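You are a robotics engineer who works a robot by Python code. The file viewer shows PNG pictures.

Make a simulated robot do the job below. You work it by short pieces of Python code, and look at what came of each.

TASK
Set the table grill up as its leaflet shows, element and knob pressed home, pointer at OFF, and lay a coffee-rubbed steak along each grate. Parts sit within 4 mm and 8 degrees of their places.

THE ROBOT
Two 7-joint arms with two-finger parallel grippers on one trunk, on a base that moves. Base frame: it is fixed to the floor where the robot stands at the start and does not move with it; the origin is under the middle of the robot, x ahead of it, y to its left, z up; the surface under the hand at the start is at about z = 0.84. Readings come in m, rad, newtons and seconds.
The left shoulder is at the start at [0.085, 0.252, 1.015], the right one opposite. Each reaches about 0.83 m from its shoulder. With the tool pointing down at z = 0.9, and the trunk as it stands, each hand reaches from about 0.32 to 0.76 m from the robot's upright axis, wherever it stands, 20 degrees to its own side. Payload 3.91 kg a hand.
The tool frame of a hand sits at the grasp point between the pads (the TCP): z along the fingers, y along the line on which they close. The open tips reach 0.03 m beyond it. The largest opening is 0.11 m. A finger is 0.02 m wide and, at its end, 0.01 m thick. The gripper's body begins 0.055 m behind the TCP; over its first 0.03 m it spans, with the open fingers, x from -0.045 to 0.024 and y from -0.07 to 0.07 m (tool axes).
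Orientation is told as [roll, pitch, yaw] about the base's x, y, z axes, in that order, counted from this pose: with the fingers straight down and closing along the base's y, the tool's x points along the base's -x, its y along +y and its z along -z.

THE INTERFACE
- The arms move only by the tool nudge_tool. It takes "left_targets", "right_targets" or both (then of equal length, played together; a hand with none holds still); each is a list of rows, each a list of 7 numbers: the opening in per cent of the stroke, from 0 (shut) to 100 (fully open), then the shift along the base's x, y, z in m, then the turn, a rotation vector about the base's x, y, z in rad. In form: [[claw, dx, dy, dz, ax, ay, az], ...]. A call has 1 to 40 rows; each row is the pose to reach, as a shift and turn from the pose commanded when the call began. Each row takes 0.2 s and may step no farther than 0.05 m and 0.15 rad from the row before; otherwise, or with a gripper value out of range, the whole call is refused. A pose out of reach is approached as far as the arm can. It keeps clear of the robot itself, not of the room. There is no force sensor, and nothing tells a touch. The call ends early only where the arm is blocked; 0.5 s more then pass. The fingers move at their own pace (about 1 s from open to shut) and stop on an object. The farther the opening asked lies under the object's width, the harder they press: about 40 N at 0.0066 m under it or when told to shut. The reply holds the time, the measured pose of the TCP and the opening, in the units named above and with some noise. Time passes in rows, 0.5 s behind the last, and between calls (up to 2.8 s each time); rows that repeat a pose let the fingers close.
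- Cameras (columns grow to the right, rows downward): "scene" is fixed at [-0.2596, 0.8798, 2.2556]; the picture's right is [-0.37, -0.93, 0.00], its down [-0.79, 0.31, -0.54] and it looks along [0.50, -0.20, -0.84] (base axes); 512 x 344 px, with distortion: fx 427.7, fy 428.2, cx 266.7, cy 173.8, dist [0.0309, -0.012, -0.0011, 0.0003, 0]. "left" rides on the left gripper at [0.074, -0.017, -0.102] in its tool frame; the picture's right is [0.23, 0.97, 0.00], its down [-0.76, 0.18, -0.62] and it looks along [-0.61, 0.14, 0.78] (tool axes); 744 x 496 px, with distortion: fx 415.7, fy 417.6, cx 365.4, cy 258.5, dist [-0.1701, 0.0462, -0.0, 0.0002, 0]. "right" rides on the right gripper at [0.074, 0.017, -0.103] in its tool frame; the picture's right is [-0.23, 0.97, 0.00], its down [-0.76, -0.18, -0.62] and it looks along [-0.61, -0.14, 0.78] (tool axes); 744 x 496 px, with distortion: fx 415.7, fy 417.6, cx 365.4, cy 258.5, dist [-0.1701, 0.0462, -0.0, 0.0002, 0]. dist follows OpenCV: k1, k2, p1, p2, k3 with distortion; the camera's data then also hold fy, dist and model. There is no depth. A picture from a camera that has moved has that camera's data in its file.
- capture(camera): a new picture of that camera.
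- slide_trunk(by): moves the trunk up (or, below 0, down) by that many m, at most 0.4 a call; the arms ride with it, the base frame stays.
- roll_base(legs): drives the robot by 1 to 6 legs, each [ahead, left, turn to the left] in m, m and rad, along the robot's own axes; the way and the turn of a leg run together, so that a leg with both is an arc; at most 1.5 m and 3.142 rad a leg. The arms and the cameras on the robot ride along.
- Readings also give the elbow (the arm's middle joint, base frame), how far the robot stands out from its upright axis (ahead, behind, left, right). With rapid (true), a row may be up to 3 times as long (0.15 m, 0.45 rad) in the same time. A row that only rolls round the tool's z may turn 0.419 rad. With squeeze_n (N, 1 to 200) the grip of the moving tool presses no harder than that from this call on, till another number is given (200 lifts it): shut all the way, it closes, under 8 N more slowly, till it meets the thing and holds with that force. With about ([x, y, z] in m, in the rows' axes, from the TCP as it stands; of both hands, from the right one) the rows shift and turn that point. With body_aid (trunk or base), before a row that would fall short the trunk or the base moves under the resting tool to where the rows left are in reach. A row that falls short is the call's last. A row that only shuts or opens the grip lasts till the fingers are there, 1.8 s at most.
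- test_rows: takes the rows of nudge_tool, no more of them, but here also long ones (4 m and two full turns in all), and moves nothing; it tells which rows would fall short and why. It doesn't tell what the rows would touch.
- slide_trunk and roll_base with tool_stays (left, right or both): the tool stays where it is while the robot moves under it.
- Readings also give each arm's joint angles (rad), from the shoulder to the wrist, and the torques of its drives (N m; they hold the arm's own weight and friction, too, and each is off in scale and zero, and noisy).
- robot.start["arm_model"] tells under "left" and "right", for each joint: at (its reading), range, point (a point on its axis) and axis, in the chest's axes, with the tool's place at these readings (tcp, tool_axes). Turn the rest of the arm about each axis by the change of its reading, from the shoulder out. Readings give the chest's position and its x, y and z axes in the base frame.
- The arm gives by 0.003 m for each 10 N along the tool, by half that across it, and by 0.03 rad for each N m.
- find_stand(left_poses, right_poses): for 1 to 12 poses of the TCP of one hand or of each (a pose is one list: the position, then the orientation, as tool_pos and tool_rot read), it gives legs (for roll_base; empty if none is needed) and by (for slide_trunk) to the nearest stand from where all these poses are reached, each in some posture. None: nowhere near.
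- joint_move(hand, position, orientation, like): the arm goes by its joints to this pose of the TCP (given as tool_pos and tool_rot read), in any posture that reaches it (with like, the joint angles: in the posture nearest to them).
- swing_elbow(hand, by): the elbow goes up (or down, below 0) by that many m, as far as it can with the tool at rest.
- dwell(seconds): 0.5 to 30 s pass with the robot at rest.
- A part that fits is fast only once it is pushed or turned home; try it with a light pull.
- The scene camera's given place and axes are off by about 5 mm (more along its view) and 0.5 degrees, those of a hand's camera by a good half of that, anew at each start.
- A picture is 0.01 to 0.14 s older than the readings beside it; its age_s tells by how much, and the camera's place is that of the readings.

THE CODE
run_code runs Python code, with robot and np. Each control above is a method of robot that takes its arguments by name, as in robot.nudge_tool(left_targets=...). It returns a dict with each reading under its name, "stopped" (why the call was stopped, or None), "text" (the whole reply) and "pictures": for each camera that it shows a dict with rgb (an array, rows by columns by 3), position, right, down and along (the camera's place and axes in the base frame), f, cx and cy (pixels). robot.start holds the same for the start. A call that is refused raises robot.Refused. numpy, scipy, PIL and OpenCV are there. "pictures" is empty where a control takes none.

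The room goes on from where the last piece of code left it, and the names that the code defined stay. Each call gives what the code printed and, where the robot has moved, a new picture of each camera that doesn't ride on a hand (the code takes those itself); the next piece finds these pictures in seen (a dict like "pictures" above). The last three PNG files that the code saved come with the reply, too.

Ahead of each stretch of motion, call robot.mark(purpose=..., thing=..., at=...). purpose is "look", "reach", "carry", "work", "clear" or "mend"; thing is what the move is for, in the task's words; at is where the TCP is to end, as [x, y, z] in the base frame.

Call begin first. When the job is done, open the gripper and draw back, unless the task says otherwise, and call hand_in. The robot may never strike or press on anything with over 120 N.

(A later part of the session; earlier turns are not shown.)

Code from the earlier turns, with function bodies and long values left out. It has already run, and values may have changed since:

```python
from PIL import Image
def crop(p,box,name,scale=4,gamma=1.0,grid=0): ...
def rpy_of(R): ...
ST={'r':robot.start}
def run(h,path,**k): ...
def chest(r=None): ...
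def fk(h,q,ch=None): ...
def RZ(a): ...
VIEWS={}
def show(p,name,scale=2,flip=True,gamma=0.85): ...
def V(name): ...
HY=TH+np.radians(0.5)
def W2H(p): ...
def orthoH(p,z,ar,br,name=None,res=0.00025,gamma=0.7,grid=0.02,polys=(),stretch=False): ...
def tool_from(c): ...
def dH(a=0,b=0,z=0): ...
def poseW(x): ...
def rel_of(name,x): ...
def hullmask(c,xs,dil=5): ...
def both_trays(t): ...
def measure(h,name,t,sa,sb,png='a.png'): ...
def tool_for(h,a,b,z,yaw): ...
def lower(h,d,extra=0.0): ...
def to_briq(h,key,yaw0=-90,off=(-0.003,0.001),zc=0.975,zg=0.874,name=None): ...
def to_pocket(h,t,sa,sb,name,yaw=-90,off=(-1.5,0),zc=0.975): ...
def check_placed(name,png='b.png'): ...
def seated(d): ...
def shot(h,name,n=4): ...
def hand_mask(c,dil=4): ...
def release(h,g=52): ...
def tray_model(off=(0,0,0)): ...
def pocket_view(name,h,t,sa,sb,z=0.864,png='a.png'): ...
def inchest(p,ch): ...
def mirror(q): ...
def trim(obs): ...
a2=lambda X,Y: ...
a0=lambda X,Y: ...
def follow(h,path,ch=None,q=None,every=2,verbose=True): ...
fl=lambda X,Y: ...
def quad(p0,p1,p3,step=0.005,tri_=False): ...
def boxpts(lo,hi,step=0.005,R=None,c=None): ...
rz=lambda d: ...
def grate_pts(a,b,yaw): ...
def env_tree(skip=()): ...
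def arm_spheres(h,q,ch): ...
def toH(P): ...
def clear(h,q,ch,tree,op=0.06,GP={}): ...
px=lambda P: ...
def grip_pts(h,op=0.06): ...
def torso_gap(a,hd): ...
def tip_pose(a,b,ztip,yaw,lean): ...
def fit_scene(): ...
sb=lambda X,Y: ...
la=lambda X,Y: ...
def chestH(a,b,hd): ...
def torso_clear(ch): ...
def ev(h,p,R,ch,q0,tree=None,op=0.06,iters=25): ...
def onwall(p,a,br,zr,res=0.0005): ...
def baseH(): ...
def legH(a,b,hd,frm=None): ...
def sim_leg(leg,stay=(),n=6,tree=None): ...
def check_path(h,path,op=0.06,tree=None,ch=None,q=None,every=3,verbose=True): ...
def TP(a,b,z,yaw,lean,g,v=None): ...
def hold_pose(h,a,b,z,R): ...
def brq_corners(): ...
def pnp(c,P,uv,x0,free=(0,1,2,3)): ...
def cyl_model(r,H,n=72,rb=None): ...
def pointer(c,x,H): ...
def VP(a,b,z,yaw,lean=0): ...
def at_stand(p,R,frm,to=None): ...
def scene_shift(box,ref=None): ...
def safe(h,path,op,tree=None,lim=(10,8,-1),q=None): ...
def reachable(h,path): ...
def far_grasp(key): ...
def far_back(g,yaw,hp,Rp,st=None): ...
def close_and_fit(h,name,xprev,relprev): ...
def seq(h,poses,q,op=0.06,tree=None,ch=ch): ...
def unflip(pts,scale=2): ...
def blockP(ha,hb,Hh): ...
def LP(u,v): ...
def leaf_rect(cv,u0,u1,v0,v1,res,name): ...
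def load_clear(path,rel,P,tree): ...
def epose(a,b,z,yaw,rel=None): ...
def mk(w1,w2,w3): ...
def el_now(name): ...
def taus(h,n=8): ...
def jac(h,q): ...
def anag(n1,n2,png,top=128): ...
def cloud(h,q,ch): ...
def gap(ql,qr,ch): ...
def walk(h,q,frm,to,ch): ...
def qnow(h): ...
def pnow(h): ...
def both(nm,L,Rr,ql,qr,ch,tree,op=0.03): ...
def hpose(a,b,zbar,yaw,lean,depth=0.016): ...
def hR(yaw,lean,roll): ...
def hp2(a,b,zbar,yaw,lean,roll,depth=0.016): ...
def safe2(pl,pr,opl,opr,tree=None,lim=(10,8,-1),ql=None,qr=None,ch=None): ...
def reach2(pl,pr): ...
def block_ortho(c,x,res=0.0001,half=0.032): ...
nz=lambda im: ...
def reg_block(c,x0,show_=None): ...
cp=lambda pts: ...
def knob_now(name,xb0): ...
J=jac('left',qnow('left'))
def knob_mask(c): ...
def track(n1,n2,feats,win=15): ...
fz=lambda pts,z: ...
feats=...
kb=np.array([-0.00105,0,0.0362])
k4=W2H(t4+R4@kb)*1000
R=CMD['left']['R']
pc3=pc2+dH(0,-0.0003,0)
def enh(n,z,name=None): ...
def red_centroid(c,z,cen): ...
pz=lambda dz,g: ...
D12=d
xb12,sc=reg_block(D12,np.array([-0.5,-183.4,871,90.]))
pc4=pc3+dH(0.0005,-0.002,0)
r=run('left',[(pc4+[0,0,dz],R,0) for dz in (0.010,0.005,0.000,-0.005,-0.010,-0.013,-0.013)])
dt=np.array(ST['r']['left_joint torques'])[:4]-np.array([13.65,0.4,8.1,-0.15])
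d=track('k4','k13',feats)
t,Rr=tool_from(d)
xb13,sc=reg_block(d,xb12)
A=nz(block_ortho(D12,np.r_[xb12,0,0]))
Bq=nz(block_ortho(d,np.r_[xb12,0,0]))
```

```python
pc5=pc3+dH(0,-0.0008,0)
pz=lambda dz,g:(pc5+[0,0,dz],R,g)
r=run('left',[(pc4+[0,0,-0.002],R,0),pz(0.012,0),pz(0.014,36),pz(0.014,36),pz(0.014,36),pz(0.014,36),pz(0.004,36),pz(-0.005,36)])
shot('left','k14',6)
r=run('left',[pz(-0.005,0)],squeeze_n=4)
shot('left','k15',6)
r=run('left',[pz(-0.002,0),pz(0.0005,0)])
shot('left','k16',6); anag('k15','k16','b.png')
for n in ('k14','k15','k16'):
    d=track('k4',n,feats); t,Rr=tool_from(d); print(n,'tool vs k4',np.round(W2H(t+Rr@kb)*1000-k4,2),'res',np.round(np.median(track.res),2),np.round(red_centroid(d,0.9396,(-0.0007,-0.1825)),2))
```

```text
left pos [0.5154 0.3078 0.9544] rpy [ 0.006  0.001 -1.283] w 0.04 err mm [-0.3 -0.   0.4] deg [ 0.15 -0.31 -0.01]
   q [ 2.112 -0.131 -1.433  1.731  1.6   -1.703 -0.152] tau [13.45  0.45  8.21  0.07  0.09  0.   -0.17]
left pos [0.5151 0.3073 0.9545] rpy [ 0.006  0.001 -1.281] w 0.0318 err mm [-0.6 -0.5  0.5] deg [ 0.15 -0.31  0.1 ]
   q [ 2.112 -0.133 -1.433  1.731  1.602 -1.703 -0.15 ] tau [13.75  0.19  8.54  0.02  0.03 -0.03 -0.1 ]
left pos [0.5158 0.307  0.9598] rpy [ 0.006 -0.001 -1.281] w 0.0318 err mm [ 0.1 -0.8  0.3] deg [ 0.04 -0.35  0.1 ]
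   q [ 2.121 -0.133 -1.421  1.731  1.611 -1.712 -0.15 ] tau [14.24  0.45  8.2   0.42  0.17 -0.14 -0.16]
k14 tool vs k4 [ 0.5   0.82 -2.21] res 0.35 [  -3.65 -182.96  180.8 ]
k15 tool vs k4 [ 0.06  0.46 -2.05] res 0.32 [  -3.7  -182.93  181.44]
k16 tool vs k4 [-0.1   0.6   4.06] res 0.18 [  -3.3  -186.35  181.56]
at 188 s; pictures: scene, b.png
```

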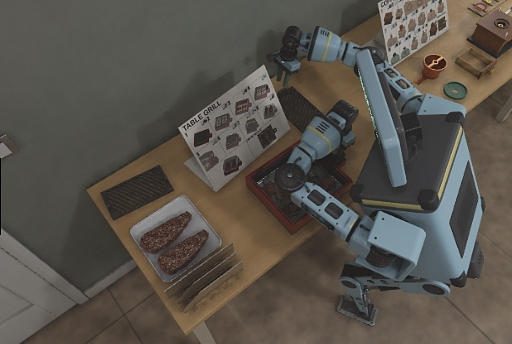

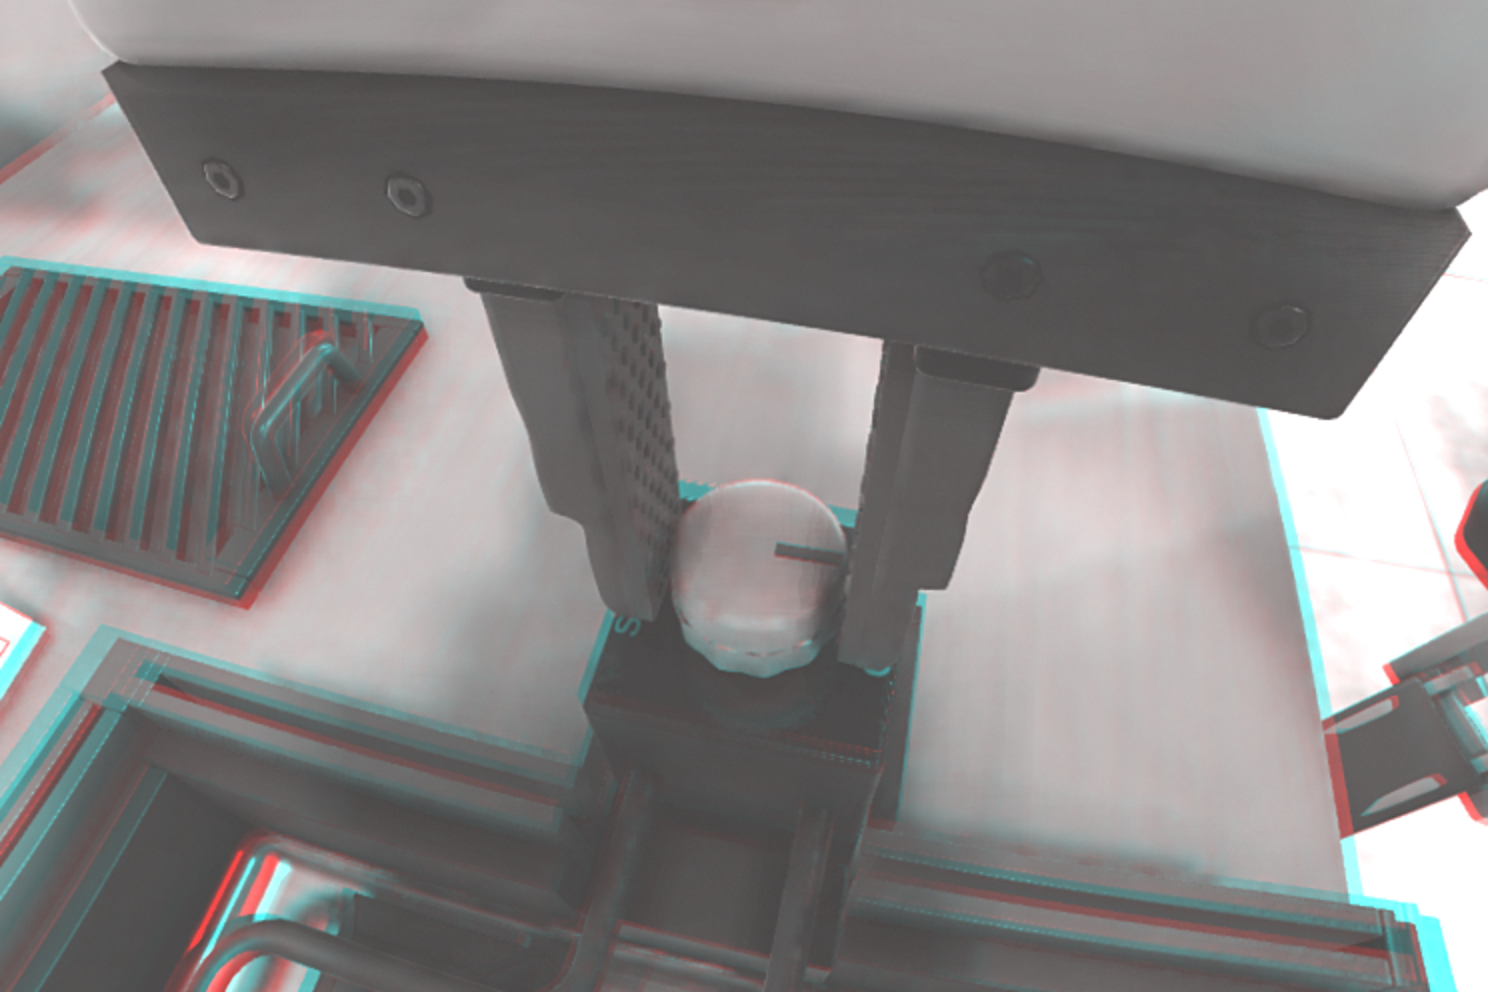

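```python
q=qnow('left'); ch=chest(); t,Rr,pts,axs=fk('left',q,ch); pk=t+Rr[:,2]*0.032
Jk=np.cross(axs,pk-pts)@RZ(HY); print(np.round(Jk,3))
TT={'k1':[13.65,0.97,7.96,-0.12,0.22,-0.02],'k2':[13.67,-0.13,8.25,-0.23,0.12,0.05],'k3':[12.64,-1.43,7.66,0.7,0.34,0.75],'k4':[5.18,-1.46,-0.39,1.16,0.34,0.91],'k5':[14.37,-0.68,8.7,0.11,0.19,-0.11],'k6':[4.27,-1.7,-2.41,0.73,-0.1,0.35],'k7':[14.21,-0.29,8.38,-0.28,0.08,-0.2],'k8':[4.06,0.09,-3.55,0.29,-0.03,0.05],'k9':[14.99,1.01,8.32,-0.44,-0.12,-0.66],'k10':[8.31,-0.14,1.7,-0.29,-0.05,-0.17],'k11':[14.3,0.38,8.27,0.31,0.28,-0.4],'k12':[13.69,-0.12,8.07,-0.12,0.09,0.03],'k13':[-0.58,-2.39,-6.87,1.46,0.28,1.12],'k14':[13.45,0.45,8.21,0.07,0.09,0.],'k15':[13.75,0.19,8.54,0.02,0.03,-0.03],'k16':[14.24,0.45,8.2,0.42,0.17,-0.14]}
b0=np.mean([TT[k] for k in ('k1','k2','k12','k14')],0); w=1/np.array([.4,.5,.3,.3,.08,.08])
for k,v in TT.items(): print(k,'force on tool (a,b,z)',np.round(-np.linalg.lstsq(Jk[:6]*w[:,None],(np.array(v)-b0)*w,rcond=None)[0],1))
d14=track('k4','k14',feats); d16=track('k4','k16',feats)
Image.fromarray(np.hstack([nz(block_ortho(d14,np.r_[xb12,0,0])),nz(block_ortho(d16,np.r_[xb12,0,0]))])).save('a.png')
crop(V('elg'),(340,195,405,265),'b.png',scale=16,gamma=0.35)
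crop(V('ell'),(340,195,405,265),'c.png',scale=16,gamma=0.35)
```

```text
[[ 0.151  0.068  0.266]
 [ 0.233  0.392  0.008]
 [ 0.042 -0.167  0.335]
 [-0.271 -0.057 -0.009]
 [-0.218 -0.027 -0.001]
 [ 0.028 -0.22   0.   ]
 [-0.    -0.    -0.   ]]
k1 force on tool (a,b,z) [ 0.3 -0.3  0.2]
k2 force on tool (a,b,z) [-0.1  0.2 -0.3]
k3 force on tool (a,b,z) [0.7 3.5 2.9]
k4 force on tool (a,b,z) [ 0.6  4.2 28.2]
k5 force on tool (a,b,z) [ 0.5 -0.3 -2.2]
k6 force on tool (a,b,z) [-0.9  1.8 33.2]
k7 force on tool (a,b,z) [-0.  -0.8 -1.4]
k8 force on tool (a,b,z) [-0.8  0.1 35.4]
k9 force on tool (a,b,z) [-0.7 -3.1 -2.5]
k10 force on tool (a,b,z) [-0.7 -0.7 19.3]
k11 force on tool (a,b,z) [ 1.  -1.7 -1.7]
k12 force on tool (a,b,z) [-0.1  0.1  0.1]
k13 force on tool (a,b,z) [ 0.2  5.2 48.6]
k14 force on tool (a,b,z) [-0.1 -0.1 -0. ]
k15 force on tool (a,b,z) [-0.3 -0.2 -1. ]
k16 force on tool (a,b,z) [ 0.4 -0.7 -1.1]
at 188 s; pictures: a.png, b.png, c.png
```

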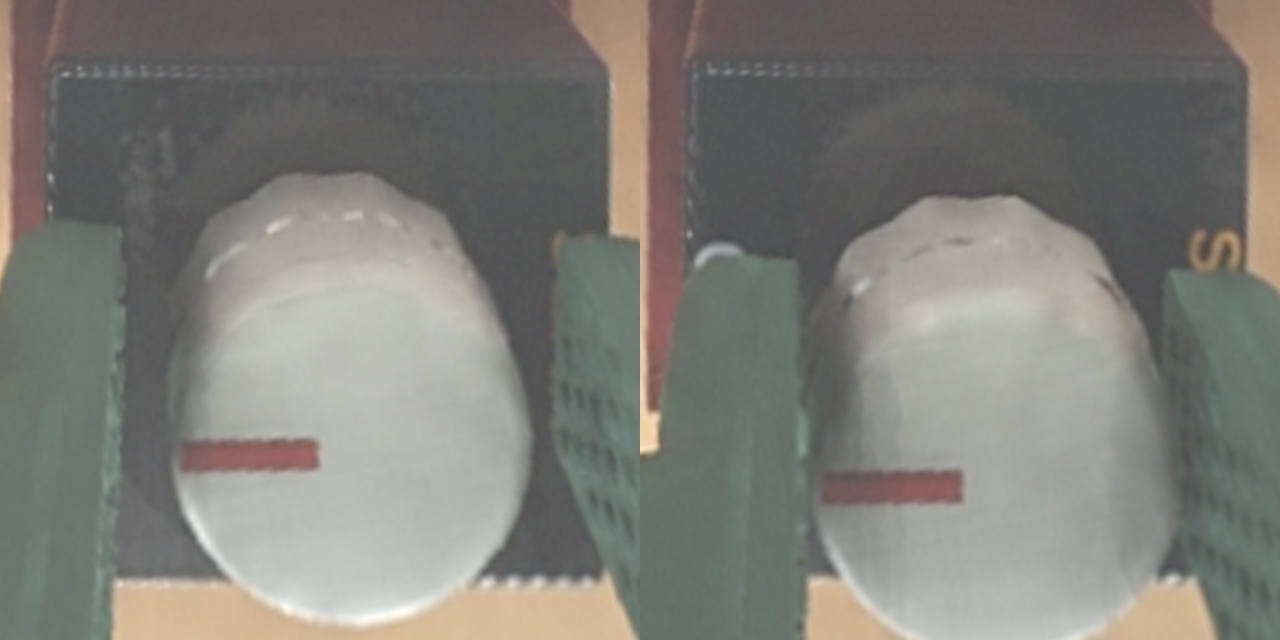

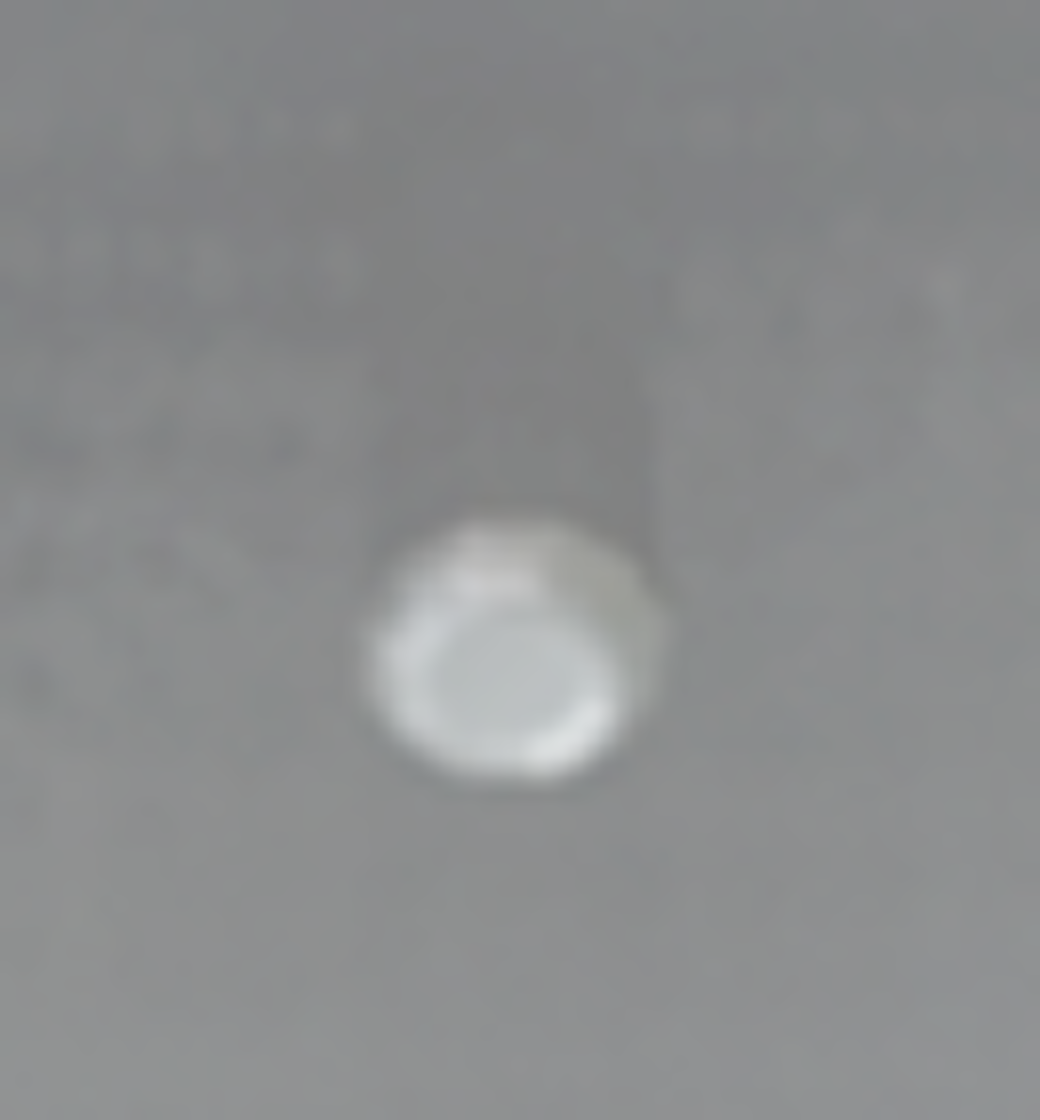

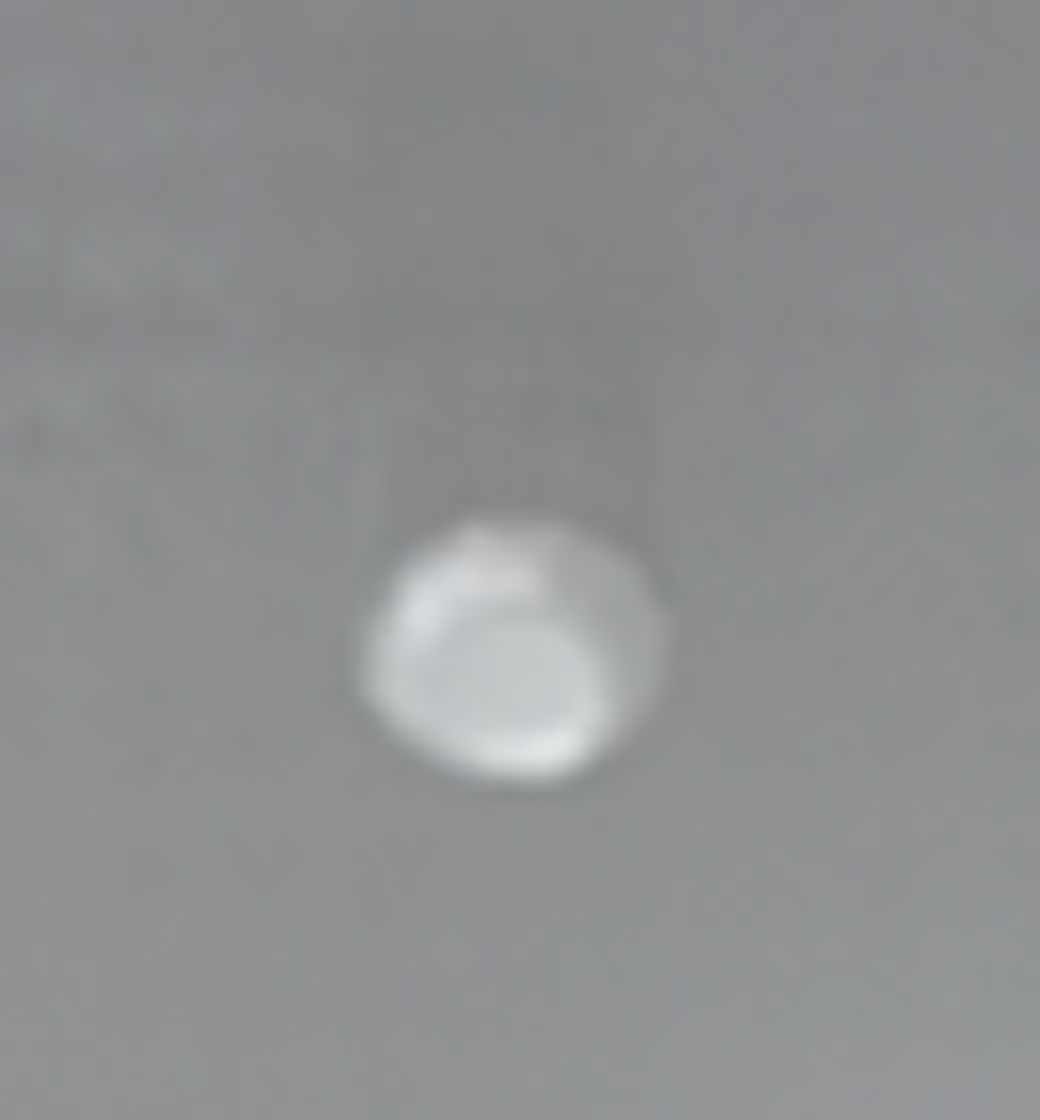

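```python
R3=RZ(np.radians(2.0))@R
robot.mark(purpose='mend',thing='knob',at=(pc5+[0,0,-0.005]).tolist())
pz=lambda dz,g,RR=R3:(pc5+[0,0,dz],RR,g)
r=run('left',[pz(0.008,0,R),pz(0.015,0),pz(0.007,0),pz(0.0,0),pz(-0.005,0)])
shot('left','k17',6)
r=run('left',[pz(-0.005,36),pz(-0.005,36),pz(0.004,36),pz(0.0145,36)],squeeze_n=200)
shot('left','k18',8)
r=run('left',[(pc4+[0,0,0.014],R,0)])
shot('left','k19',8)
DD={}
for n in ('k17','k18','k19'):
    d=track('k4',n,feats); DD[n]=d; t,Rr=tool_from(d); print(n,'tool vs k4',np.round(W2H(t+Rr@kb)*1000-k4,2),'res',np.round(np.median(track.res),2),np.round(red_centroid(d,0.9396,(-0.0007,-0.1825)),2) if n!='k19' else '')
Image.fromarray(np.hstack([nz(block_ortho(DD[n],np.r_[xb12,0,0])) for n in ('k18','k19')])).save('a.png')
```

```text
left pos [0.5167 0.3078 0.9546] rpy [ 0.006  0.001 -1.248] w 0.032 err mm [ 1.  -0.   0.6] deg [ 0.16 -0.31 -0.01]
   q [ 2.11  -0.134 -1.428  1.731  1.6   -1.709 -0.113] tau [13.28 -0.52  8.35  0.41  0.3   0.27 -0.16]
left pos [0.5158 0.3068 0.9735] rpy [ 0.004  0.001 -1.248] w 0.0397 err mm [ 0.1 -1.   0. ] deg [ 0.13 -0.2  -0.01]
   q [ 2.159 -0.136 -1.401  1.721  1.648 -1.724 -0.115] tau [13.5   0.08  8.05 -0.28  0.12 -0.05 -0.15]
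left pos [0.5162 0.3066 0.9739] rpy [ 0.003  0.004 -1.284] w 0.0 err mm [-0.3 -0.2  0.9] deg [ 0.27 -0.1  -0.07]
   q [ 2.157 -0.14  -1.4    1.714  1.646 -1.724 -0.157] tau [13.73  0.87  8.42  0.09  0.21  0.04 -0.13]
k17 tool vs k4 [-0.18  0.23 -1.5 ] res 0.35 [  -3.95 -183.52  183.49]
k18 tool vs k4 [-0.31  0.53 17.63] res 0.45 [  -3.75 -182.92  183.31]
k19 tool vs k4 [ 0.72 -0.23 17.53] res 0.54
at 192 s; pictures: scene, a.png
```

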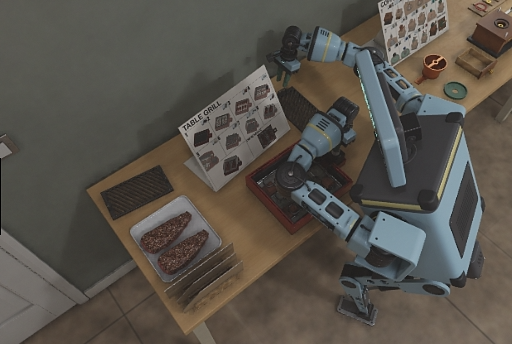

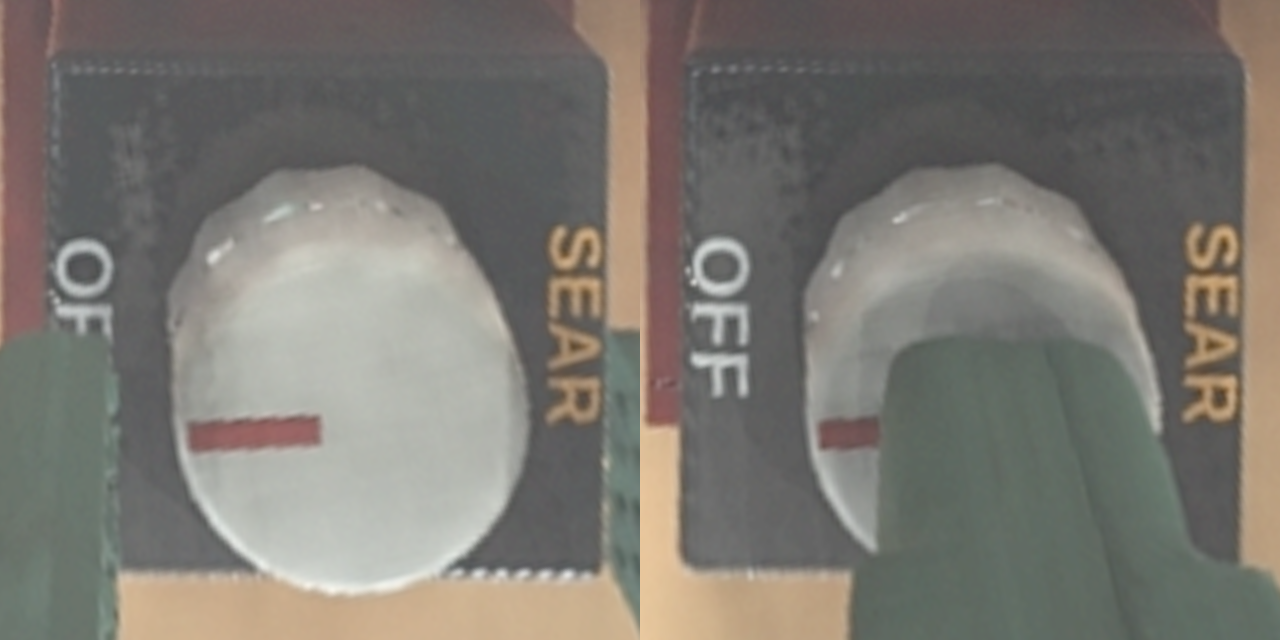

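```python
def push_look(dzs,n):
    r=run('left',[(pc4+dH(-0.0005,0.001,0)+[0,0,dz],R,0) for dz in dzs])
    F=-np.linalg.lstsq(Jk[:6]*w[:,None],(np.array(ST['r']['left_joint torques'])[:6]-b0)*w,rcond=None)[0]
    shot('left',n,8); d=track('k4',n,feats); DD[n]=d; t,Rr=tool_from(d); xb,sc=reg_block(d,xb12)
    print(n,r['stopped'],'F',np.round(F,1),'tool vs k4',np.round(W2H(t+Rr@kb)*1000-k4,2),'res',np.round(np.median(track.res),2),'block',np.round(xb,2))
    return nz(block_ortho(d,np.r_[xb,0,0],res=0.00006,half=0.021))
robot.mark(purpose='work',thing='knob',at=(pc4+[0,0,0.0085]).tolist())
xb19,_=reg_block(DD['k19'],xb12); I0=nz(block_ortho(DD['k19'],np.r_[xb19,0,0],res=0.00006,half=0.021))
I1=push_look((0.009,0.004,-0.001),'k20')
Image.fromarray(np.hstack([I0,I1])).save('a.png')
Image.fromarray(np.dstack([I0[...,1],I1[...,1],I1[...,1]])).save('b.png')
```

```text
left pos [0.5161 0.308  0.9685] rpy [ 0.009 -0.002 -1.285] w 0.0 err mm [ 0.3  0.4 10.5] deg [ 0.04 -0.53 -0.12]
   q [ 2.145 -0.136 -1.408  1.723  1.632 -1.717 -0.155] tau [ 8.4  -1.44  1.21  0.34  0.13  0.26 -0.1 ]
k20 None F [-0.1  1.3 20.8] tool vs k4 [ 0.26  0.14 12.78] res 0.36 block [  -0.97 -183.43  870.76   89.89]
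at 193 s; pictures: scene, a.png, b.png
```

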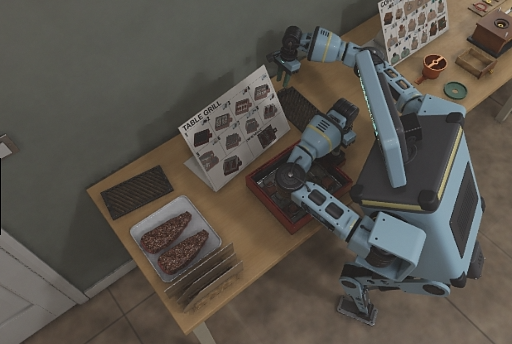

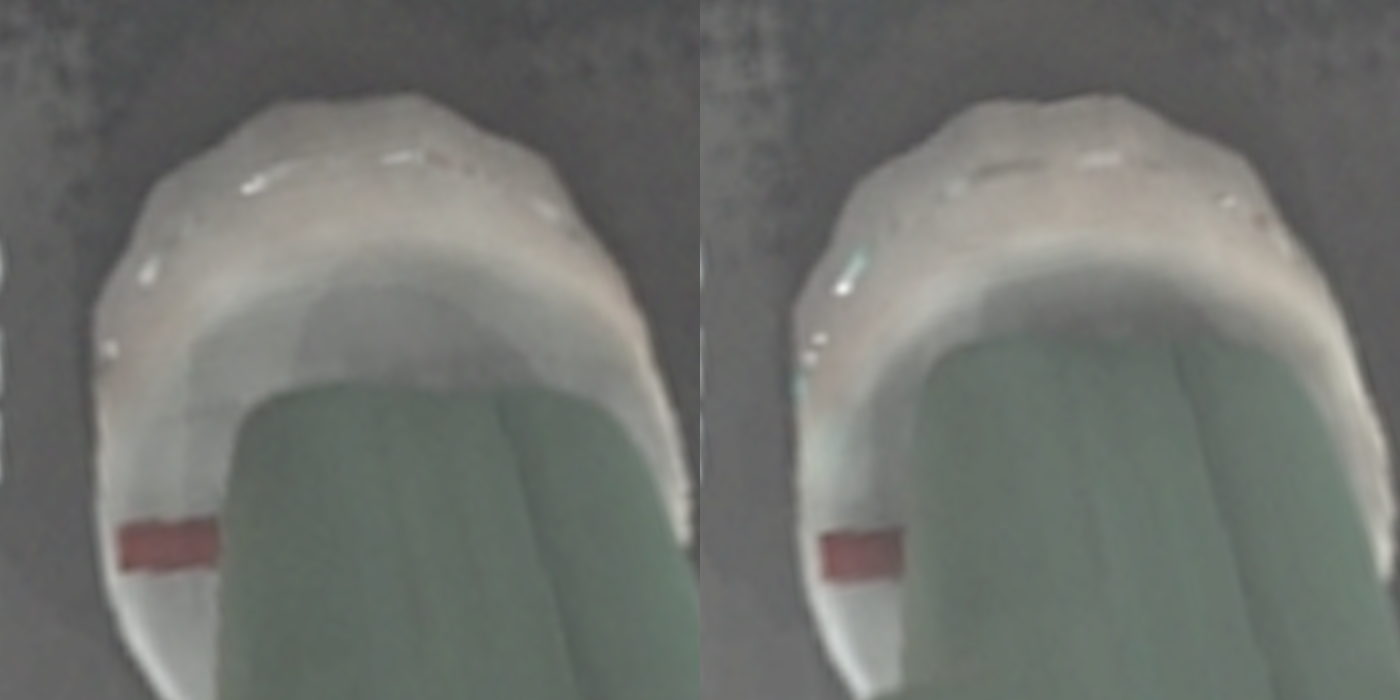

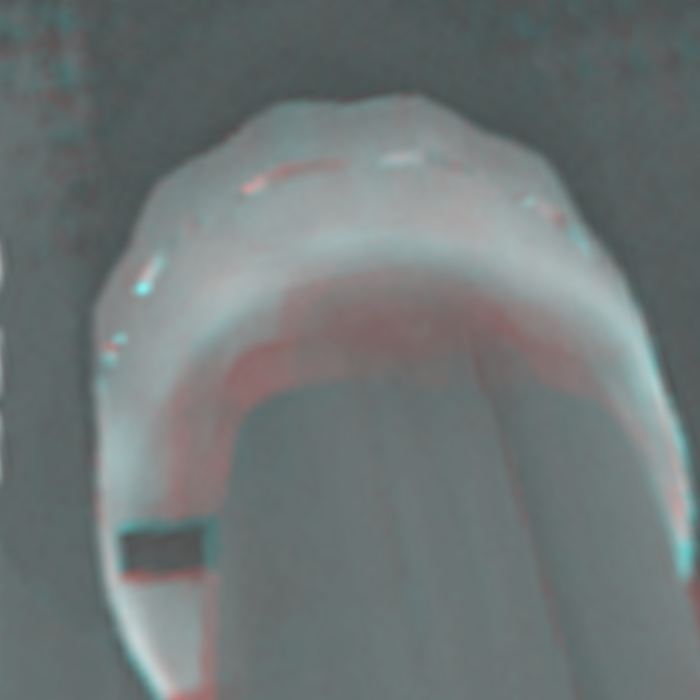

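```python
I2=push_look((-0.006,-0.011,-0.016),'k21')
Image.fromarray(np.dstack([I1[...,1],I2[...,1],I2[...,1]])).save('b.png'); anag('k20','k21','a.png')
```

```text
left pos [0.5158 0.308  0.9685] rpy [ 0.015 -0.001 -1.284] w 0.0 err mm [ 0.   0.4 25.5] deg [ 0.19 -0.84 -0.07]
   q [ 2.142 -0.134 -1.407  1.723  1.625 -1.716 -0.155] tau [-1.96 -2.65 -9.1   1.35  0.36  0.98 -0.08]
k21 None F [ 0.5  4.7 54.6] tool vs k4 [ 0.22  0.08 12.67] res 0.27 block [  -0.97 -183.47  870.75   89.9 ]
at 194 s; pictures: scene, b.png, a.png
```

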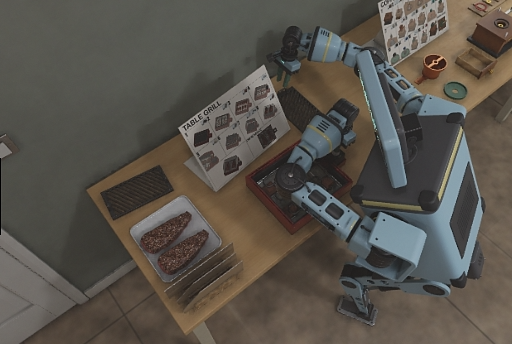

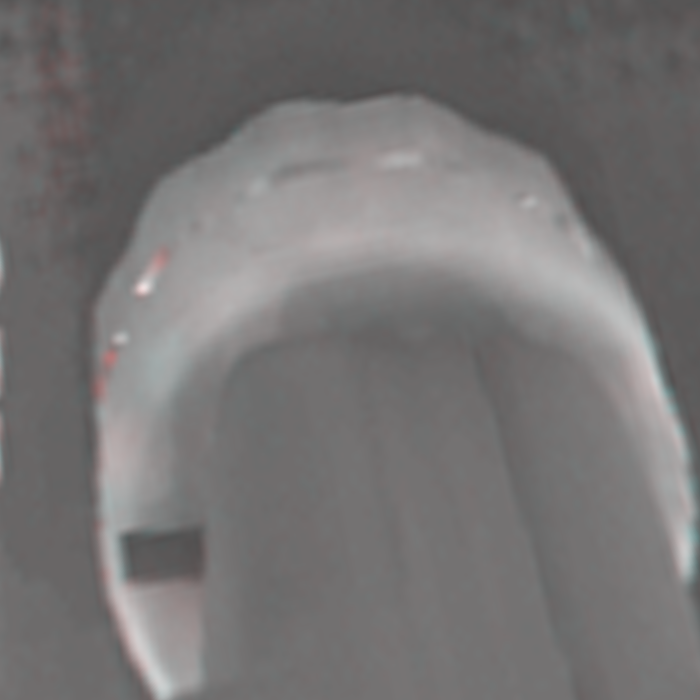

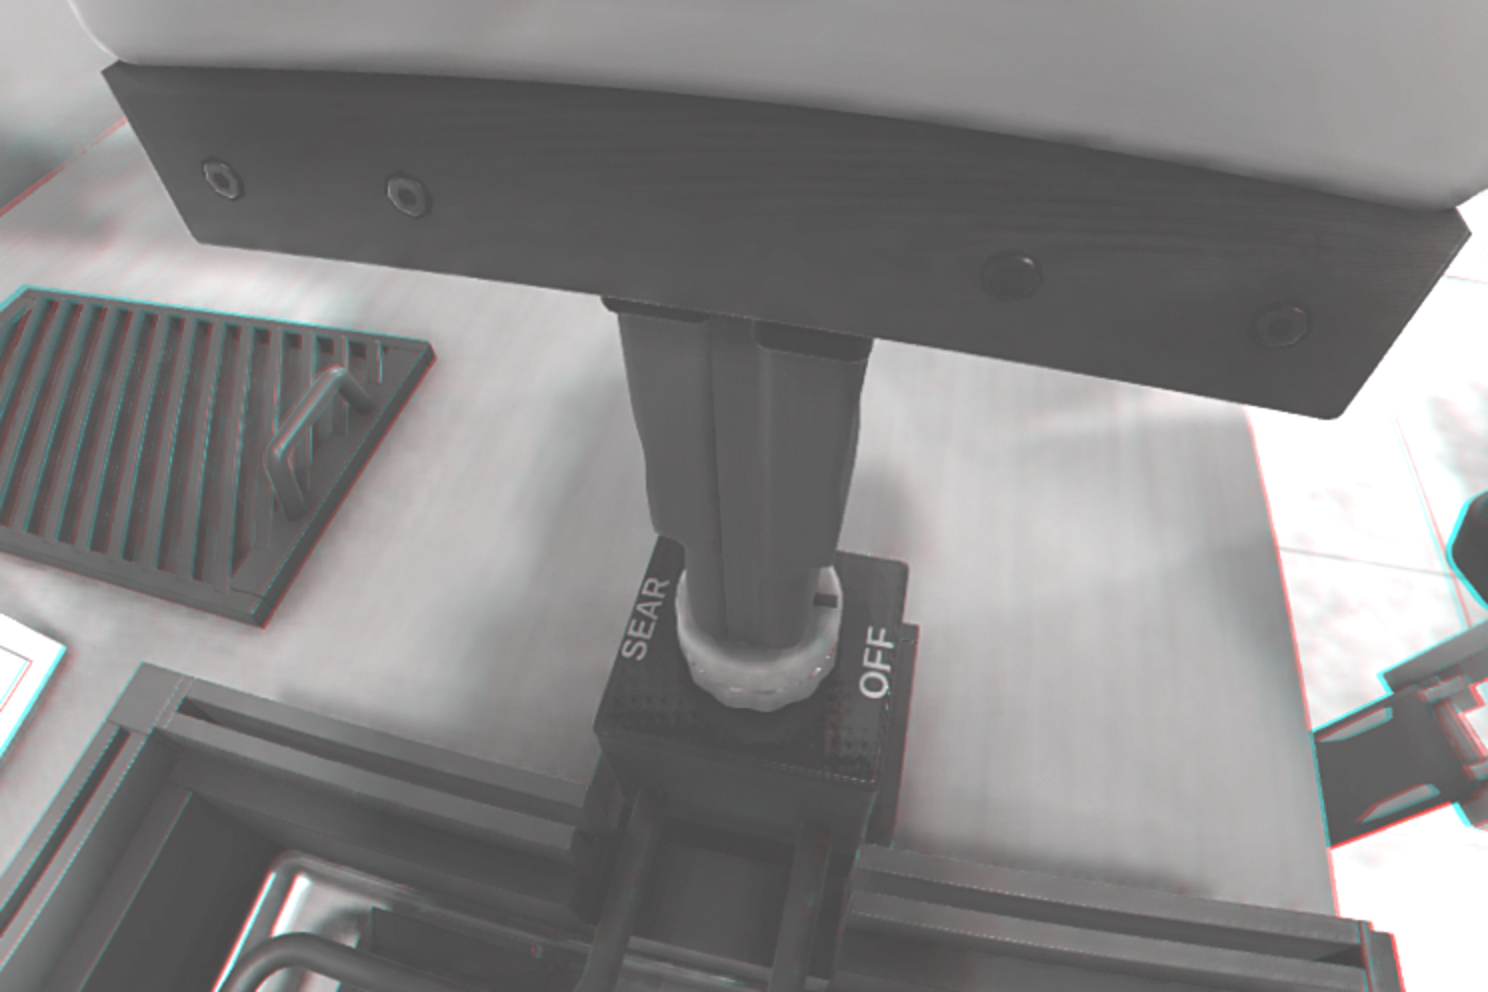

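```python
orthoH(VIEWS['S0'],0.85,(-0.2,0.56),(-0.72,0.68),'a.png',res=0.0009,grid=0.1,gamma=0.7)
show(V('L6'),'b.png',gamma=0.7); show(V('L7'),'c.png',gamma=0.7)
```

```text
at 194 s; pictures: a.png, b.png, c.png
```

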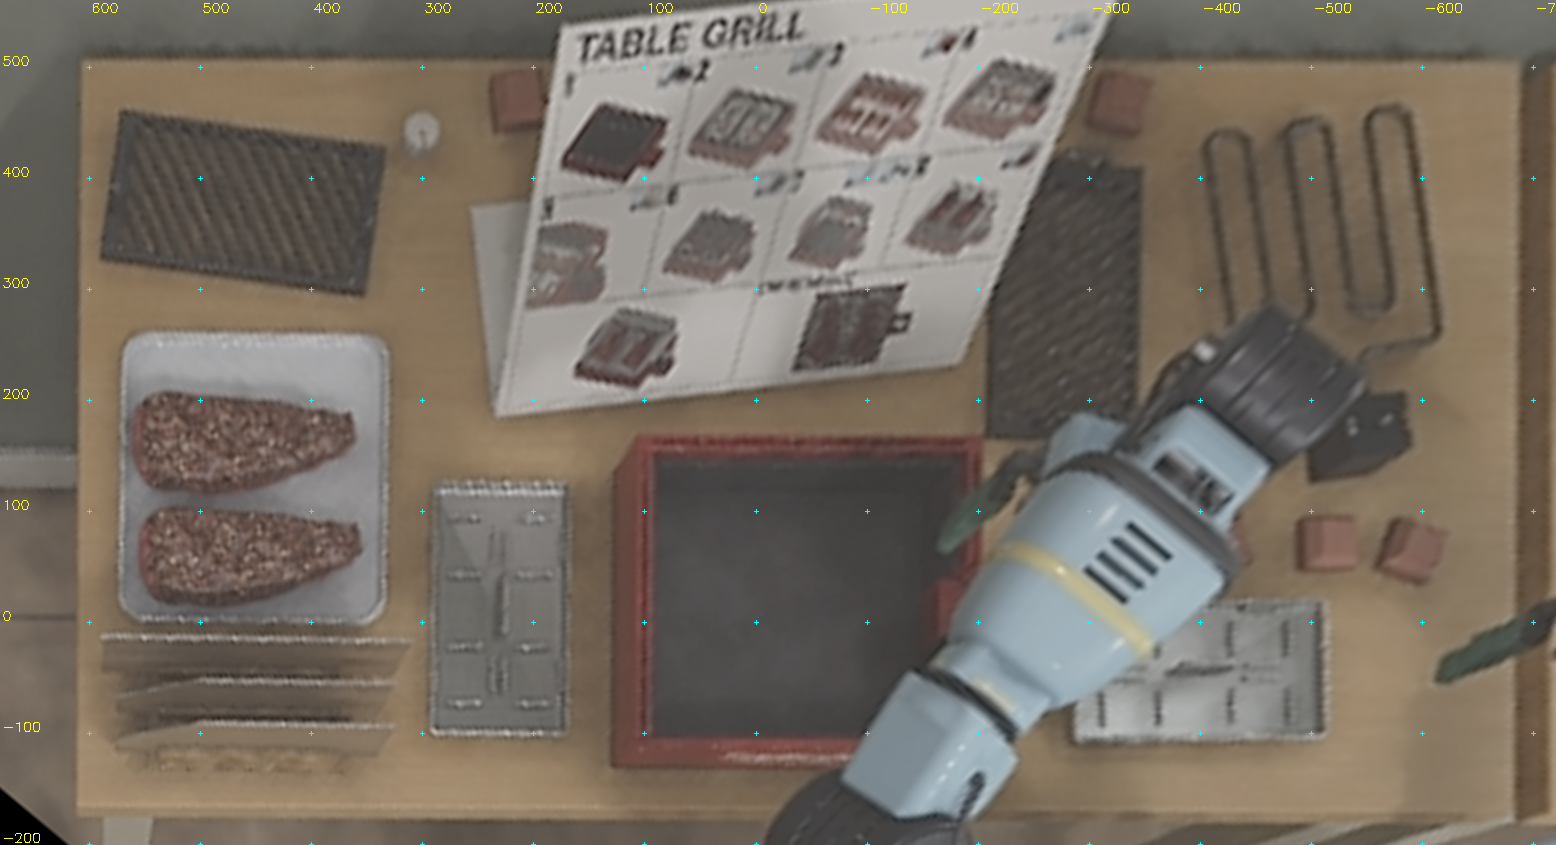

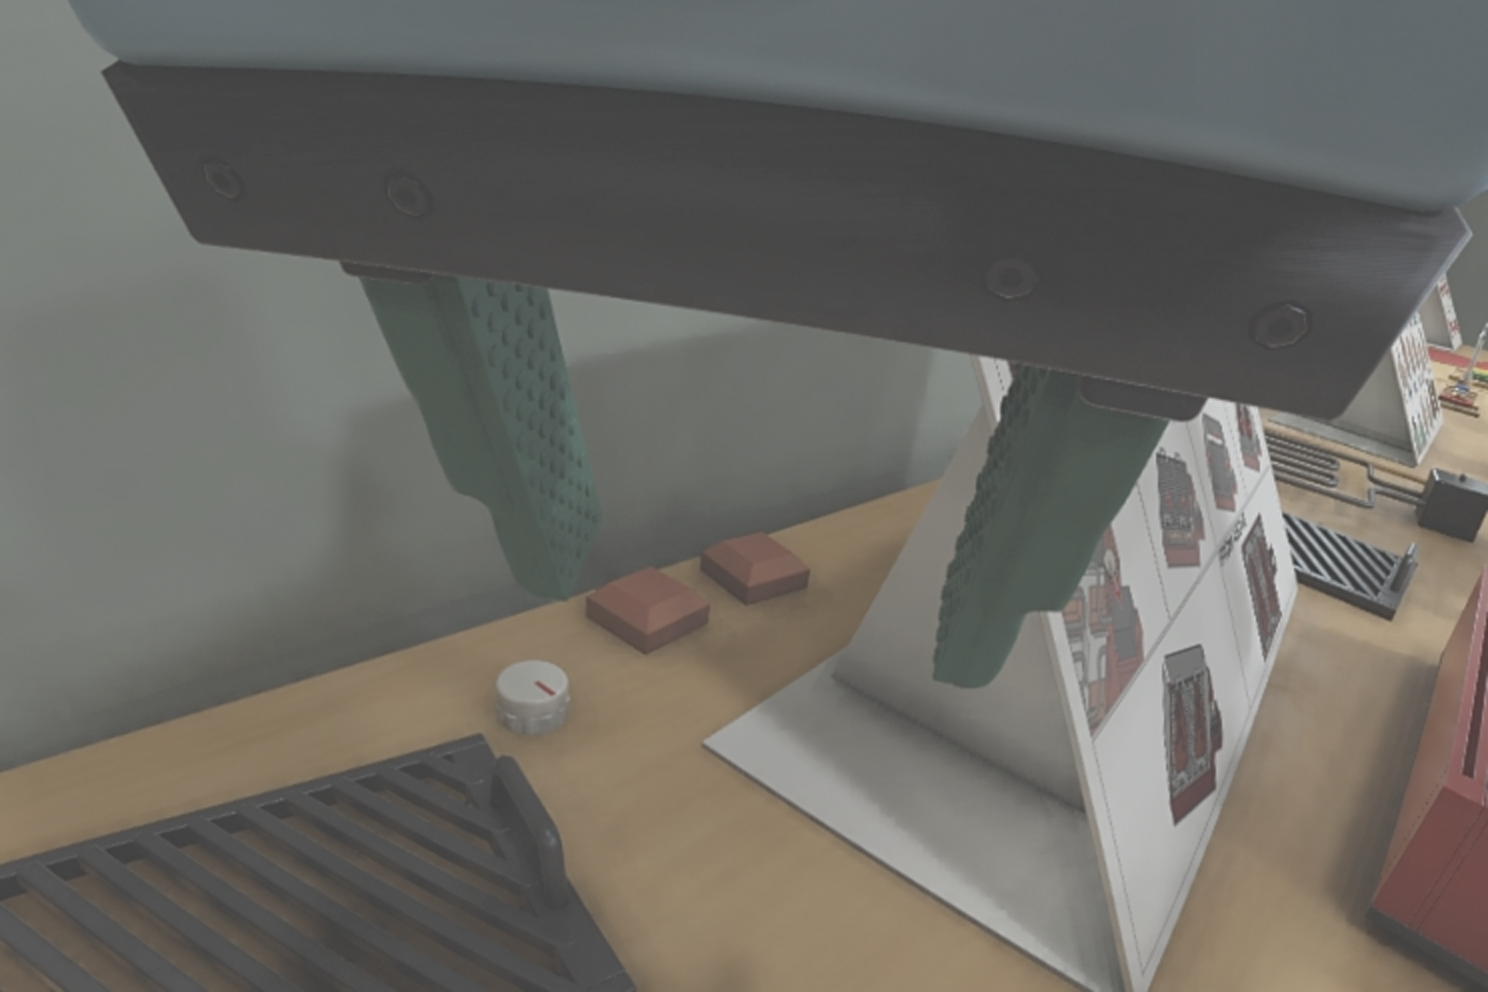

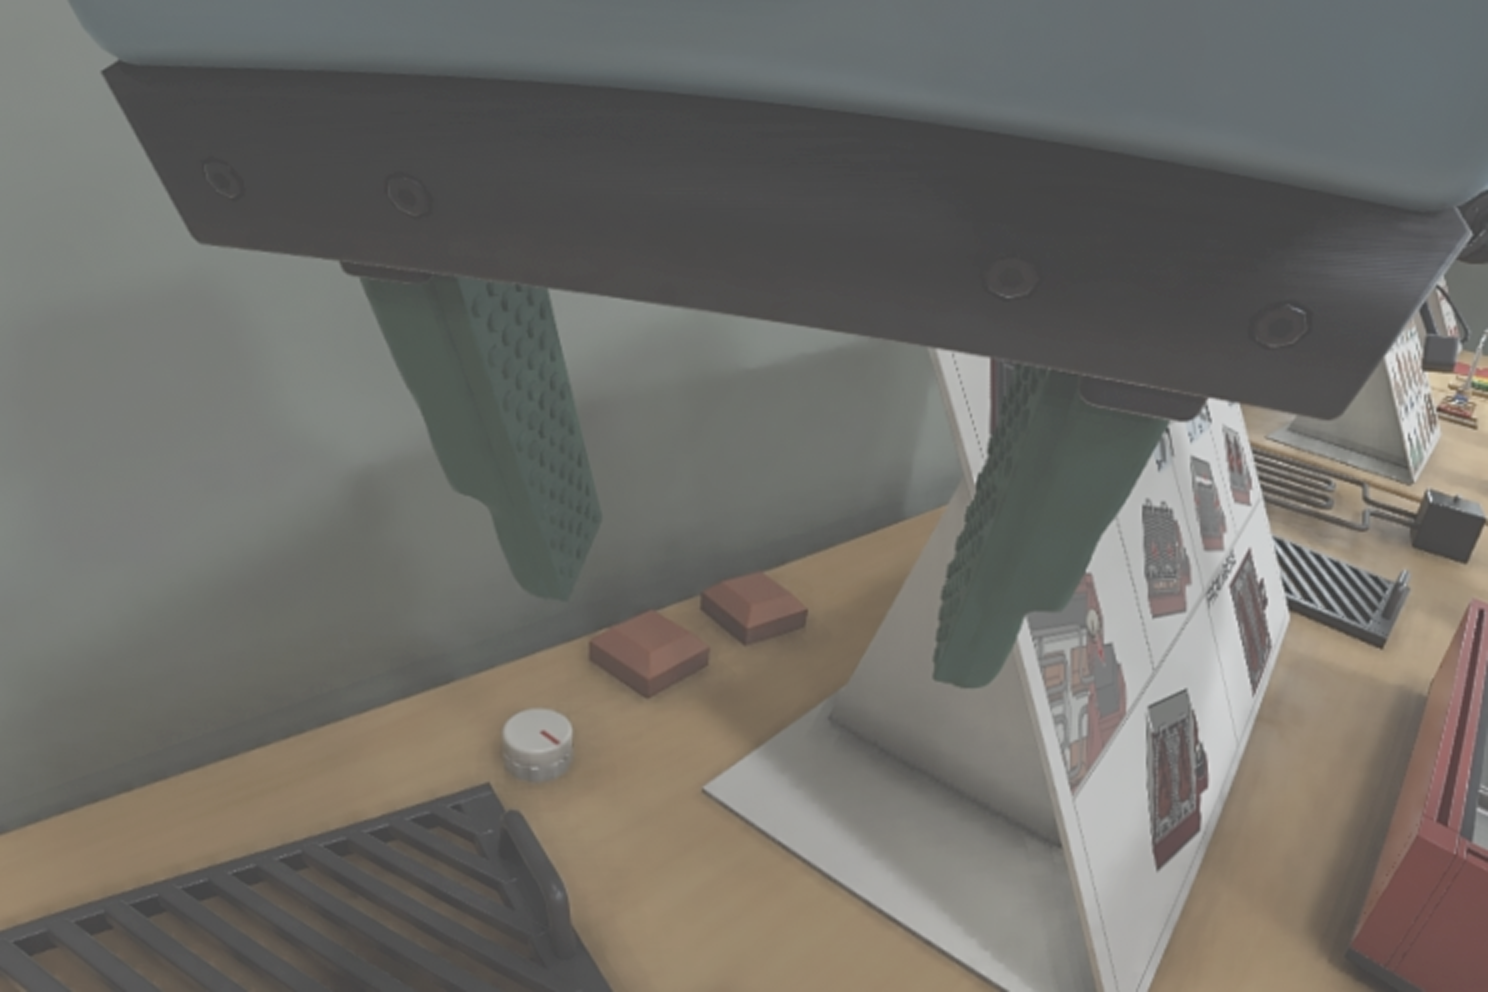

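```python
r=robot.dwell(seconds=3); ST['r']=r; print(np.round(r['left_tool_pos'],4),np.round(r['left_joint torques'],2)); print(r['text'][:1500])
shot('left','k22',8); d=track('k4','k22',feats); xb,sc=reg_block(d,xb12); I3=nz(block_ortho(d,np.r_[xb,0,0],res=0.00006,half=0.021))
Image.fromarray(np.dstack([I2[...,1],I3[...,1],I3[...,1]])).save('b.png')
```

```text
[0.5159 0.3079 0.9685] [-1.1  -2.4  -8.68  1.63  0.41  0.87 -0.12]
t: 196.5
left_tool_pos: [0.5159, 0.3079, 0.9685]
left_tool_rot: [0.015, -0.001, -1.284]
left_gripper_width: 0.0
left_joint angles: [2.143, -0.136, -1.407, 1.723, 1.625, -1.717, -0.154]
left_joint torques: [-1.1, -2.4, -8.68, 1.63, 0.41, 0.87, -0.12]
left_elbow: [0.3591, 0.5733, 1.1114]
right_tool_pos: [0.9252, 0.3539, 0.9466]
right_tool_rot: [0.004, 0.212, -1.257]
right_gripper_width: 0.0311
right_joint angles: [2.107, 0.665, -1.419, 0.885, -1.497, 1.566, -0.923]
right_joint torques: [21.58, 0.28, 6.57, 1.38, 0.1, -0.45, -0.15]
right_elbow: [0.7351, 0.0884, 1.0982]
trunk travel left (down, up): [-0.356, 0.158]
robot x, y, heading: [0.186, 0.1698, 0.736]
stands out: [0.731, 0.306, 0.315, 0.5]
chest position: [0.2225, 0.2075, 1.1019]
chest axes: [[0.6403, 0.5794, -0.5043], [-0.6714, 0.7411, -0.0011], [0.3731, 0.3393, 0.8636]]
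at 197 s; pictures: scene, b.png
```

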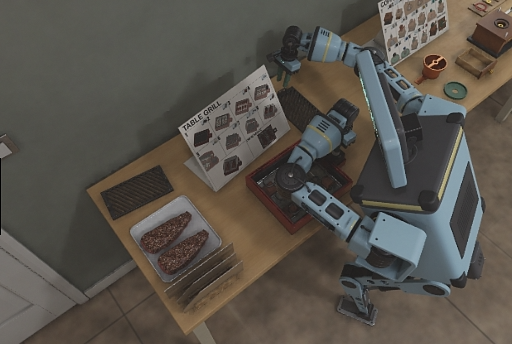

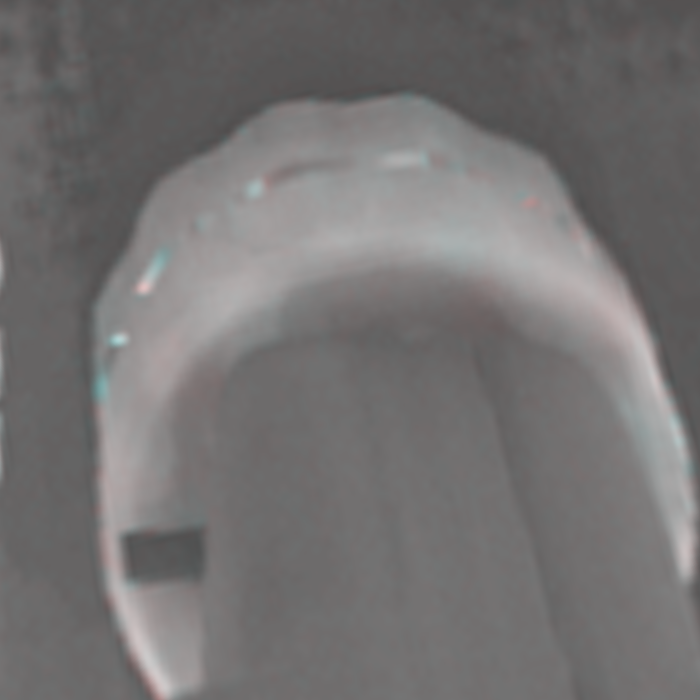

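```python
pb=pc4+dH(-0.0005,0.001,0); Rm=RZ(np.radians(-3.2))@R
r=run('left',[(pb+[0,0,dz],R,0) for dz in (-0.009,-0.002,0.003,0.006)]+[(pb+[0,0,0.006],Rm,0)])
F=-np.linalg.lstsq(Jk[:6]*w[:,None],(np.array(ST['r']['left_joint torques'])[:6]-b0)*w,rcond=None)[0]; print(np.round(F,1))
shot('left','k23',8); d=track('k4','k23',feats); DD['k23']=d; xb,sc=reg_block(d,xb12); print(np.round(xb,2),sc); I4=nz(block_ortho(d,np.r_[xb,0,0],res=0.00006,half=0.021))
Image.fromarray(np.dstack([I3[...,1],I4[...,1],I4[...,1]])).save('b.png'); Image.fromarray(np.hstack([I3,I4])).save('a.png')
```

```text
left pos [0.516  0.3076 0.9686] rpy [ 0.004 -0.002 -1.331] w 0.0 err mm [ 0.2 -0.   3.6] deg [-0.06 -0.25  0.44]
   q [ 2.14  -0.136 -1.401  1.723  1.63  -1.724 -0.202] tau [12.22  0.08  6.43 -0.12 -0.13  0.   -0.22]
[-1.  -0.1  5.4]
[  -1.24 -183.44  870.76   89.89] 0.9643682241439819
at 198 s; pictures: scene, b.png, a.png
```

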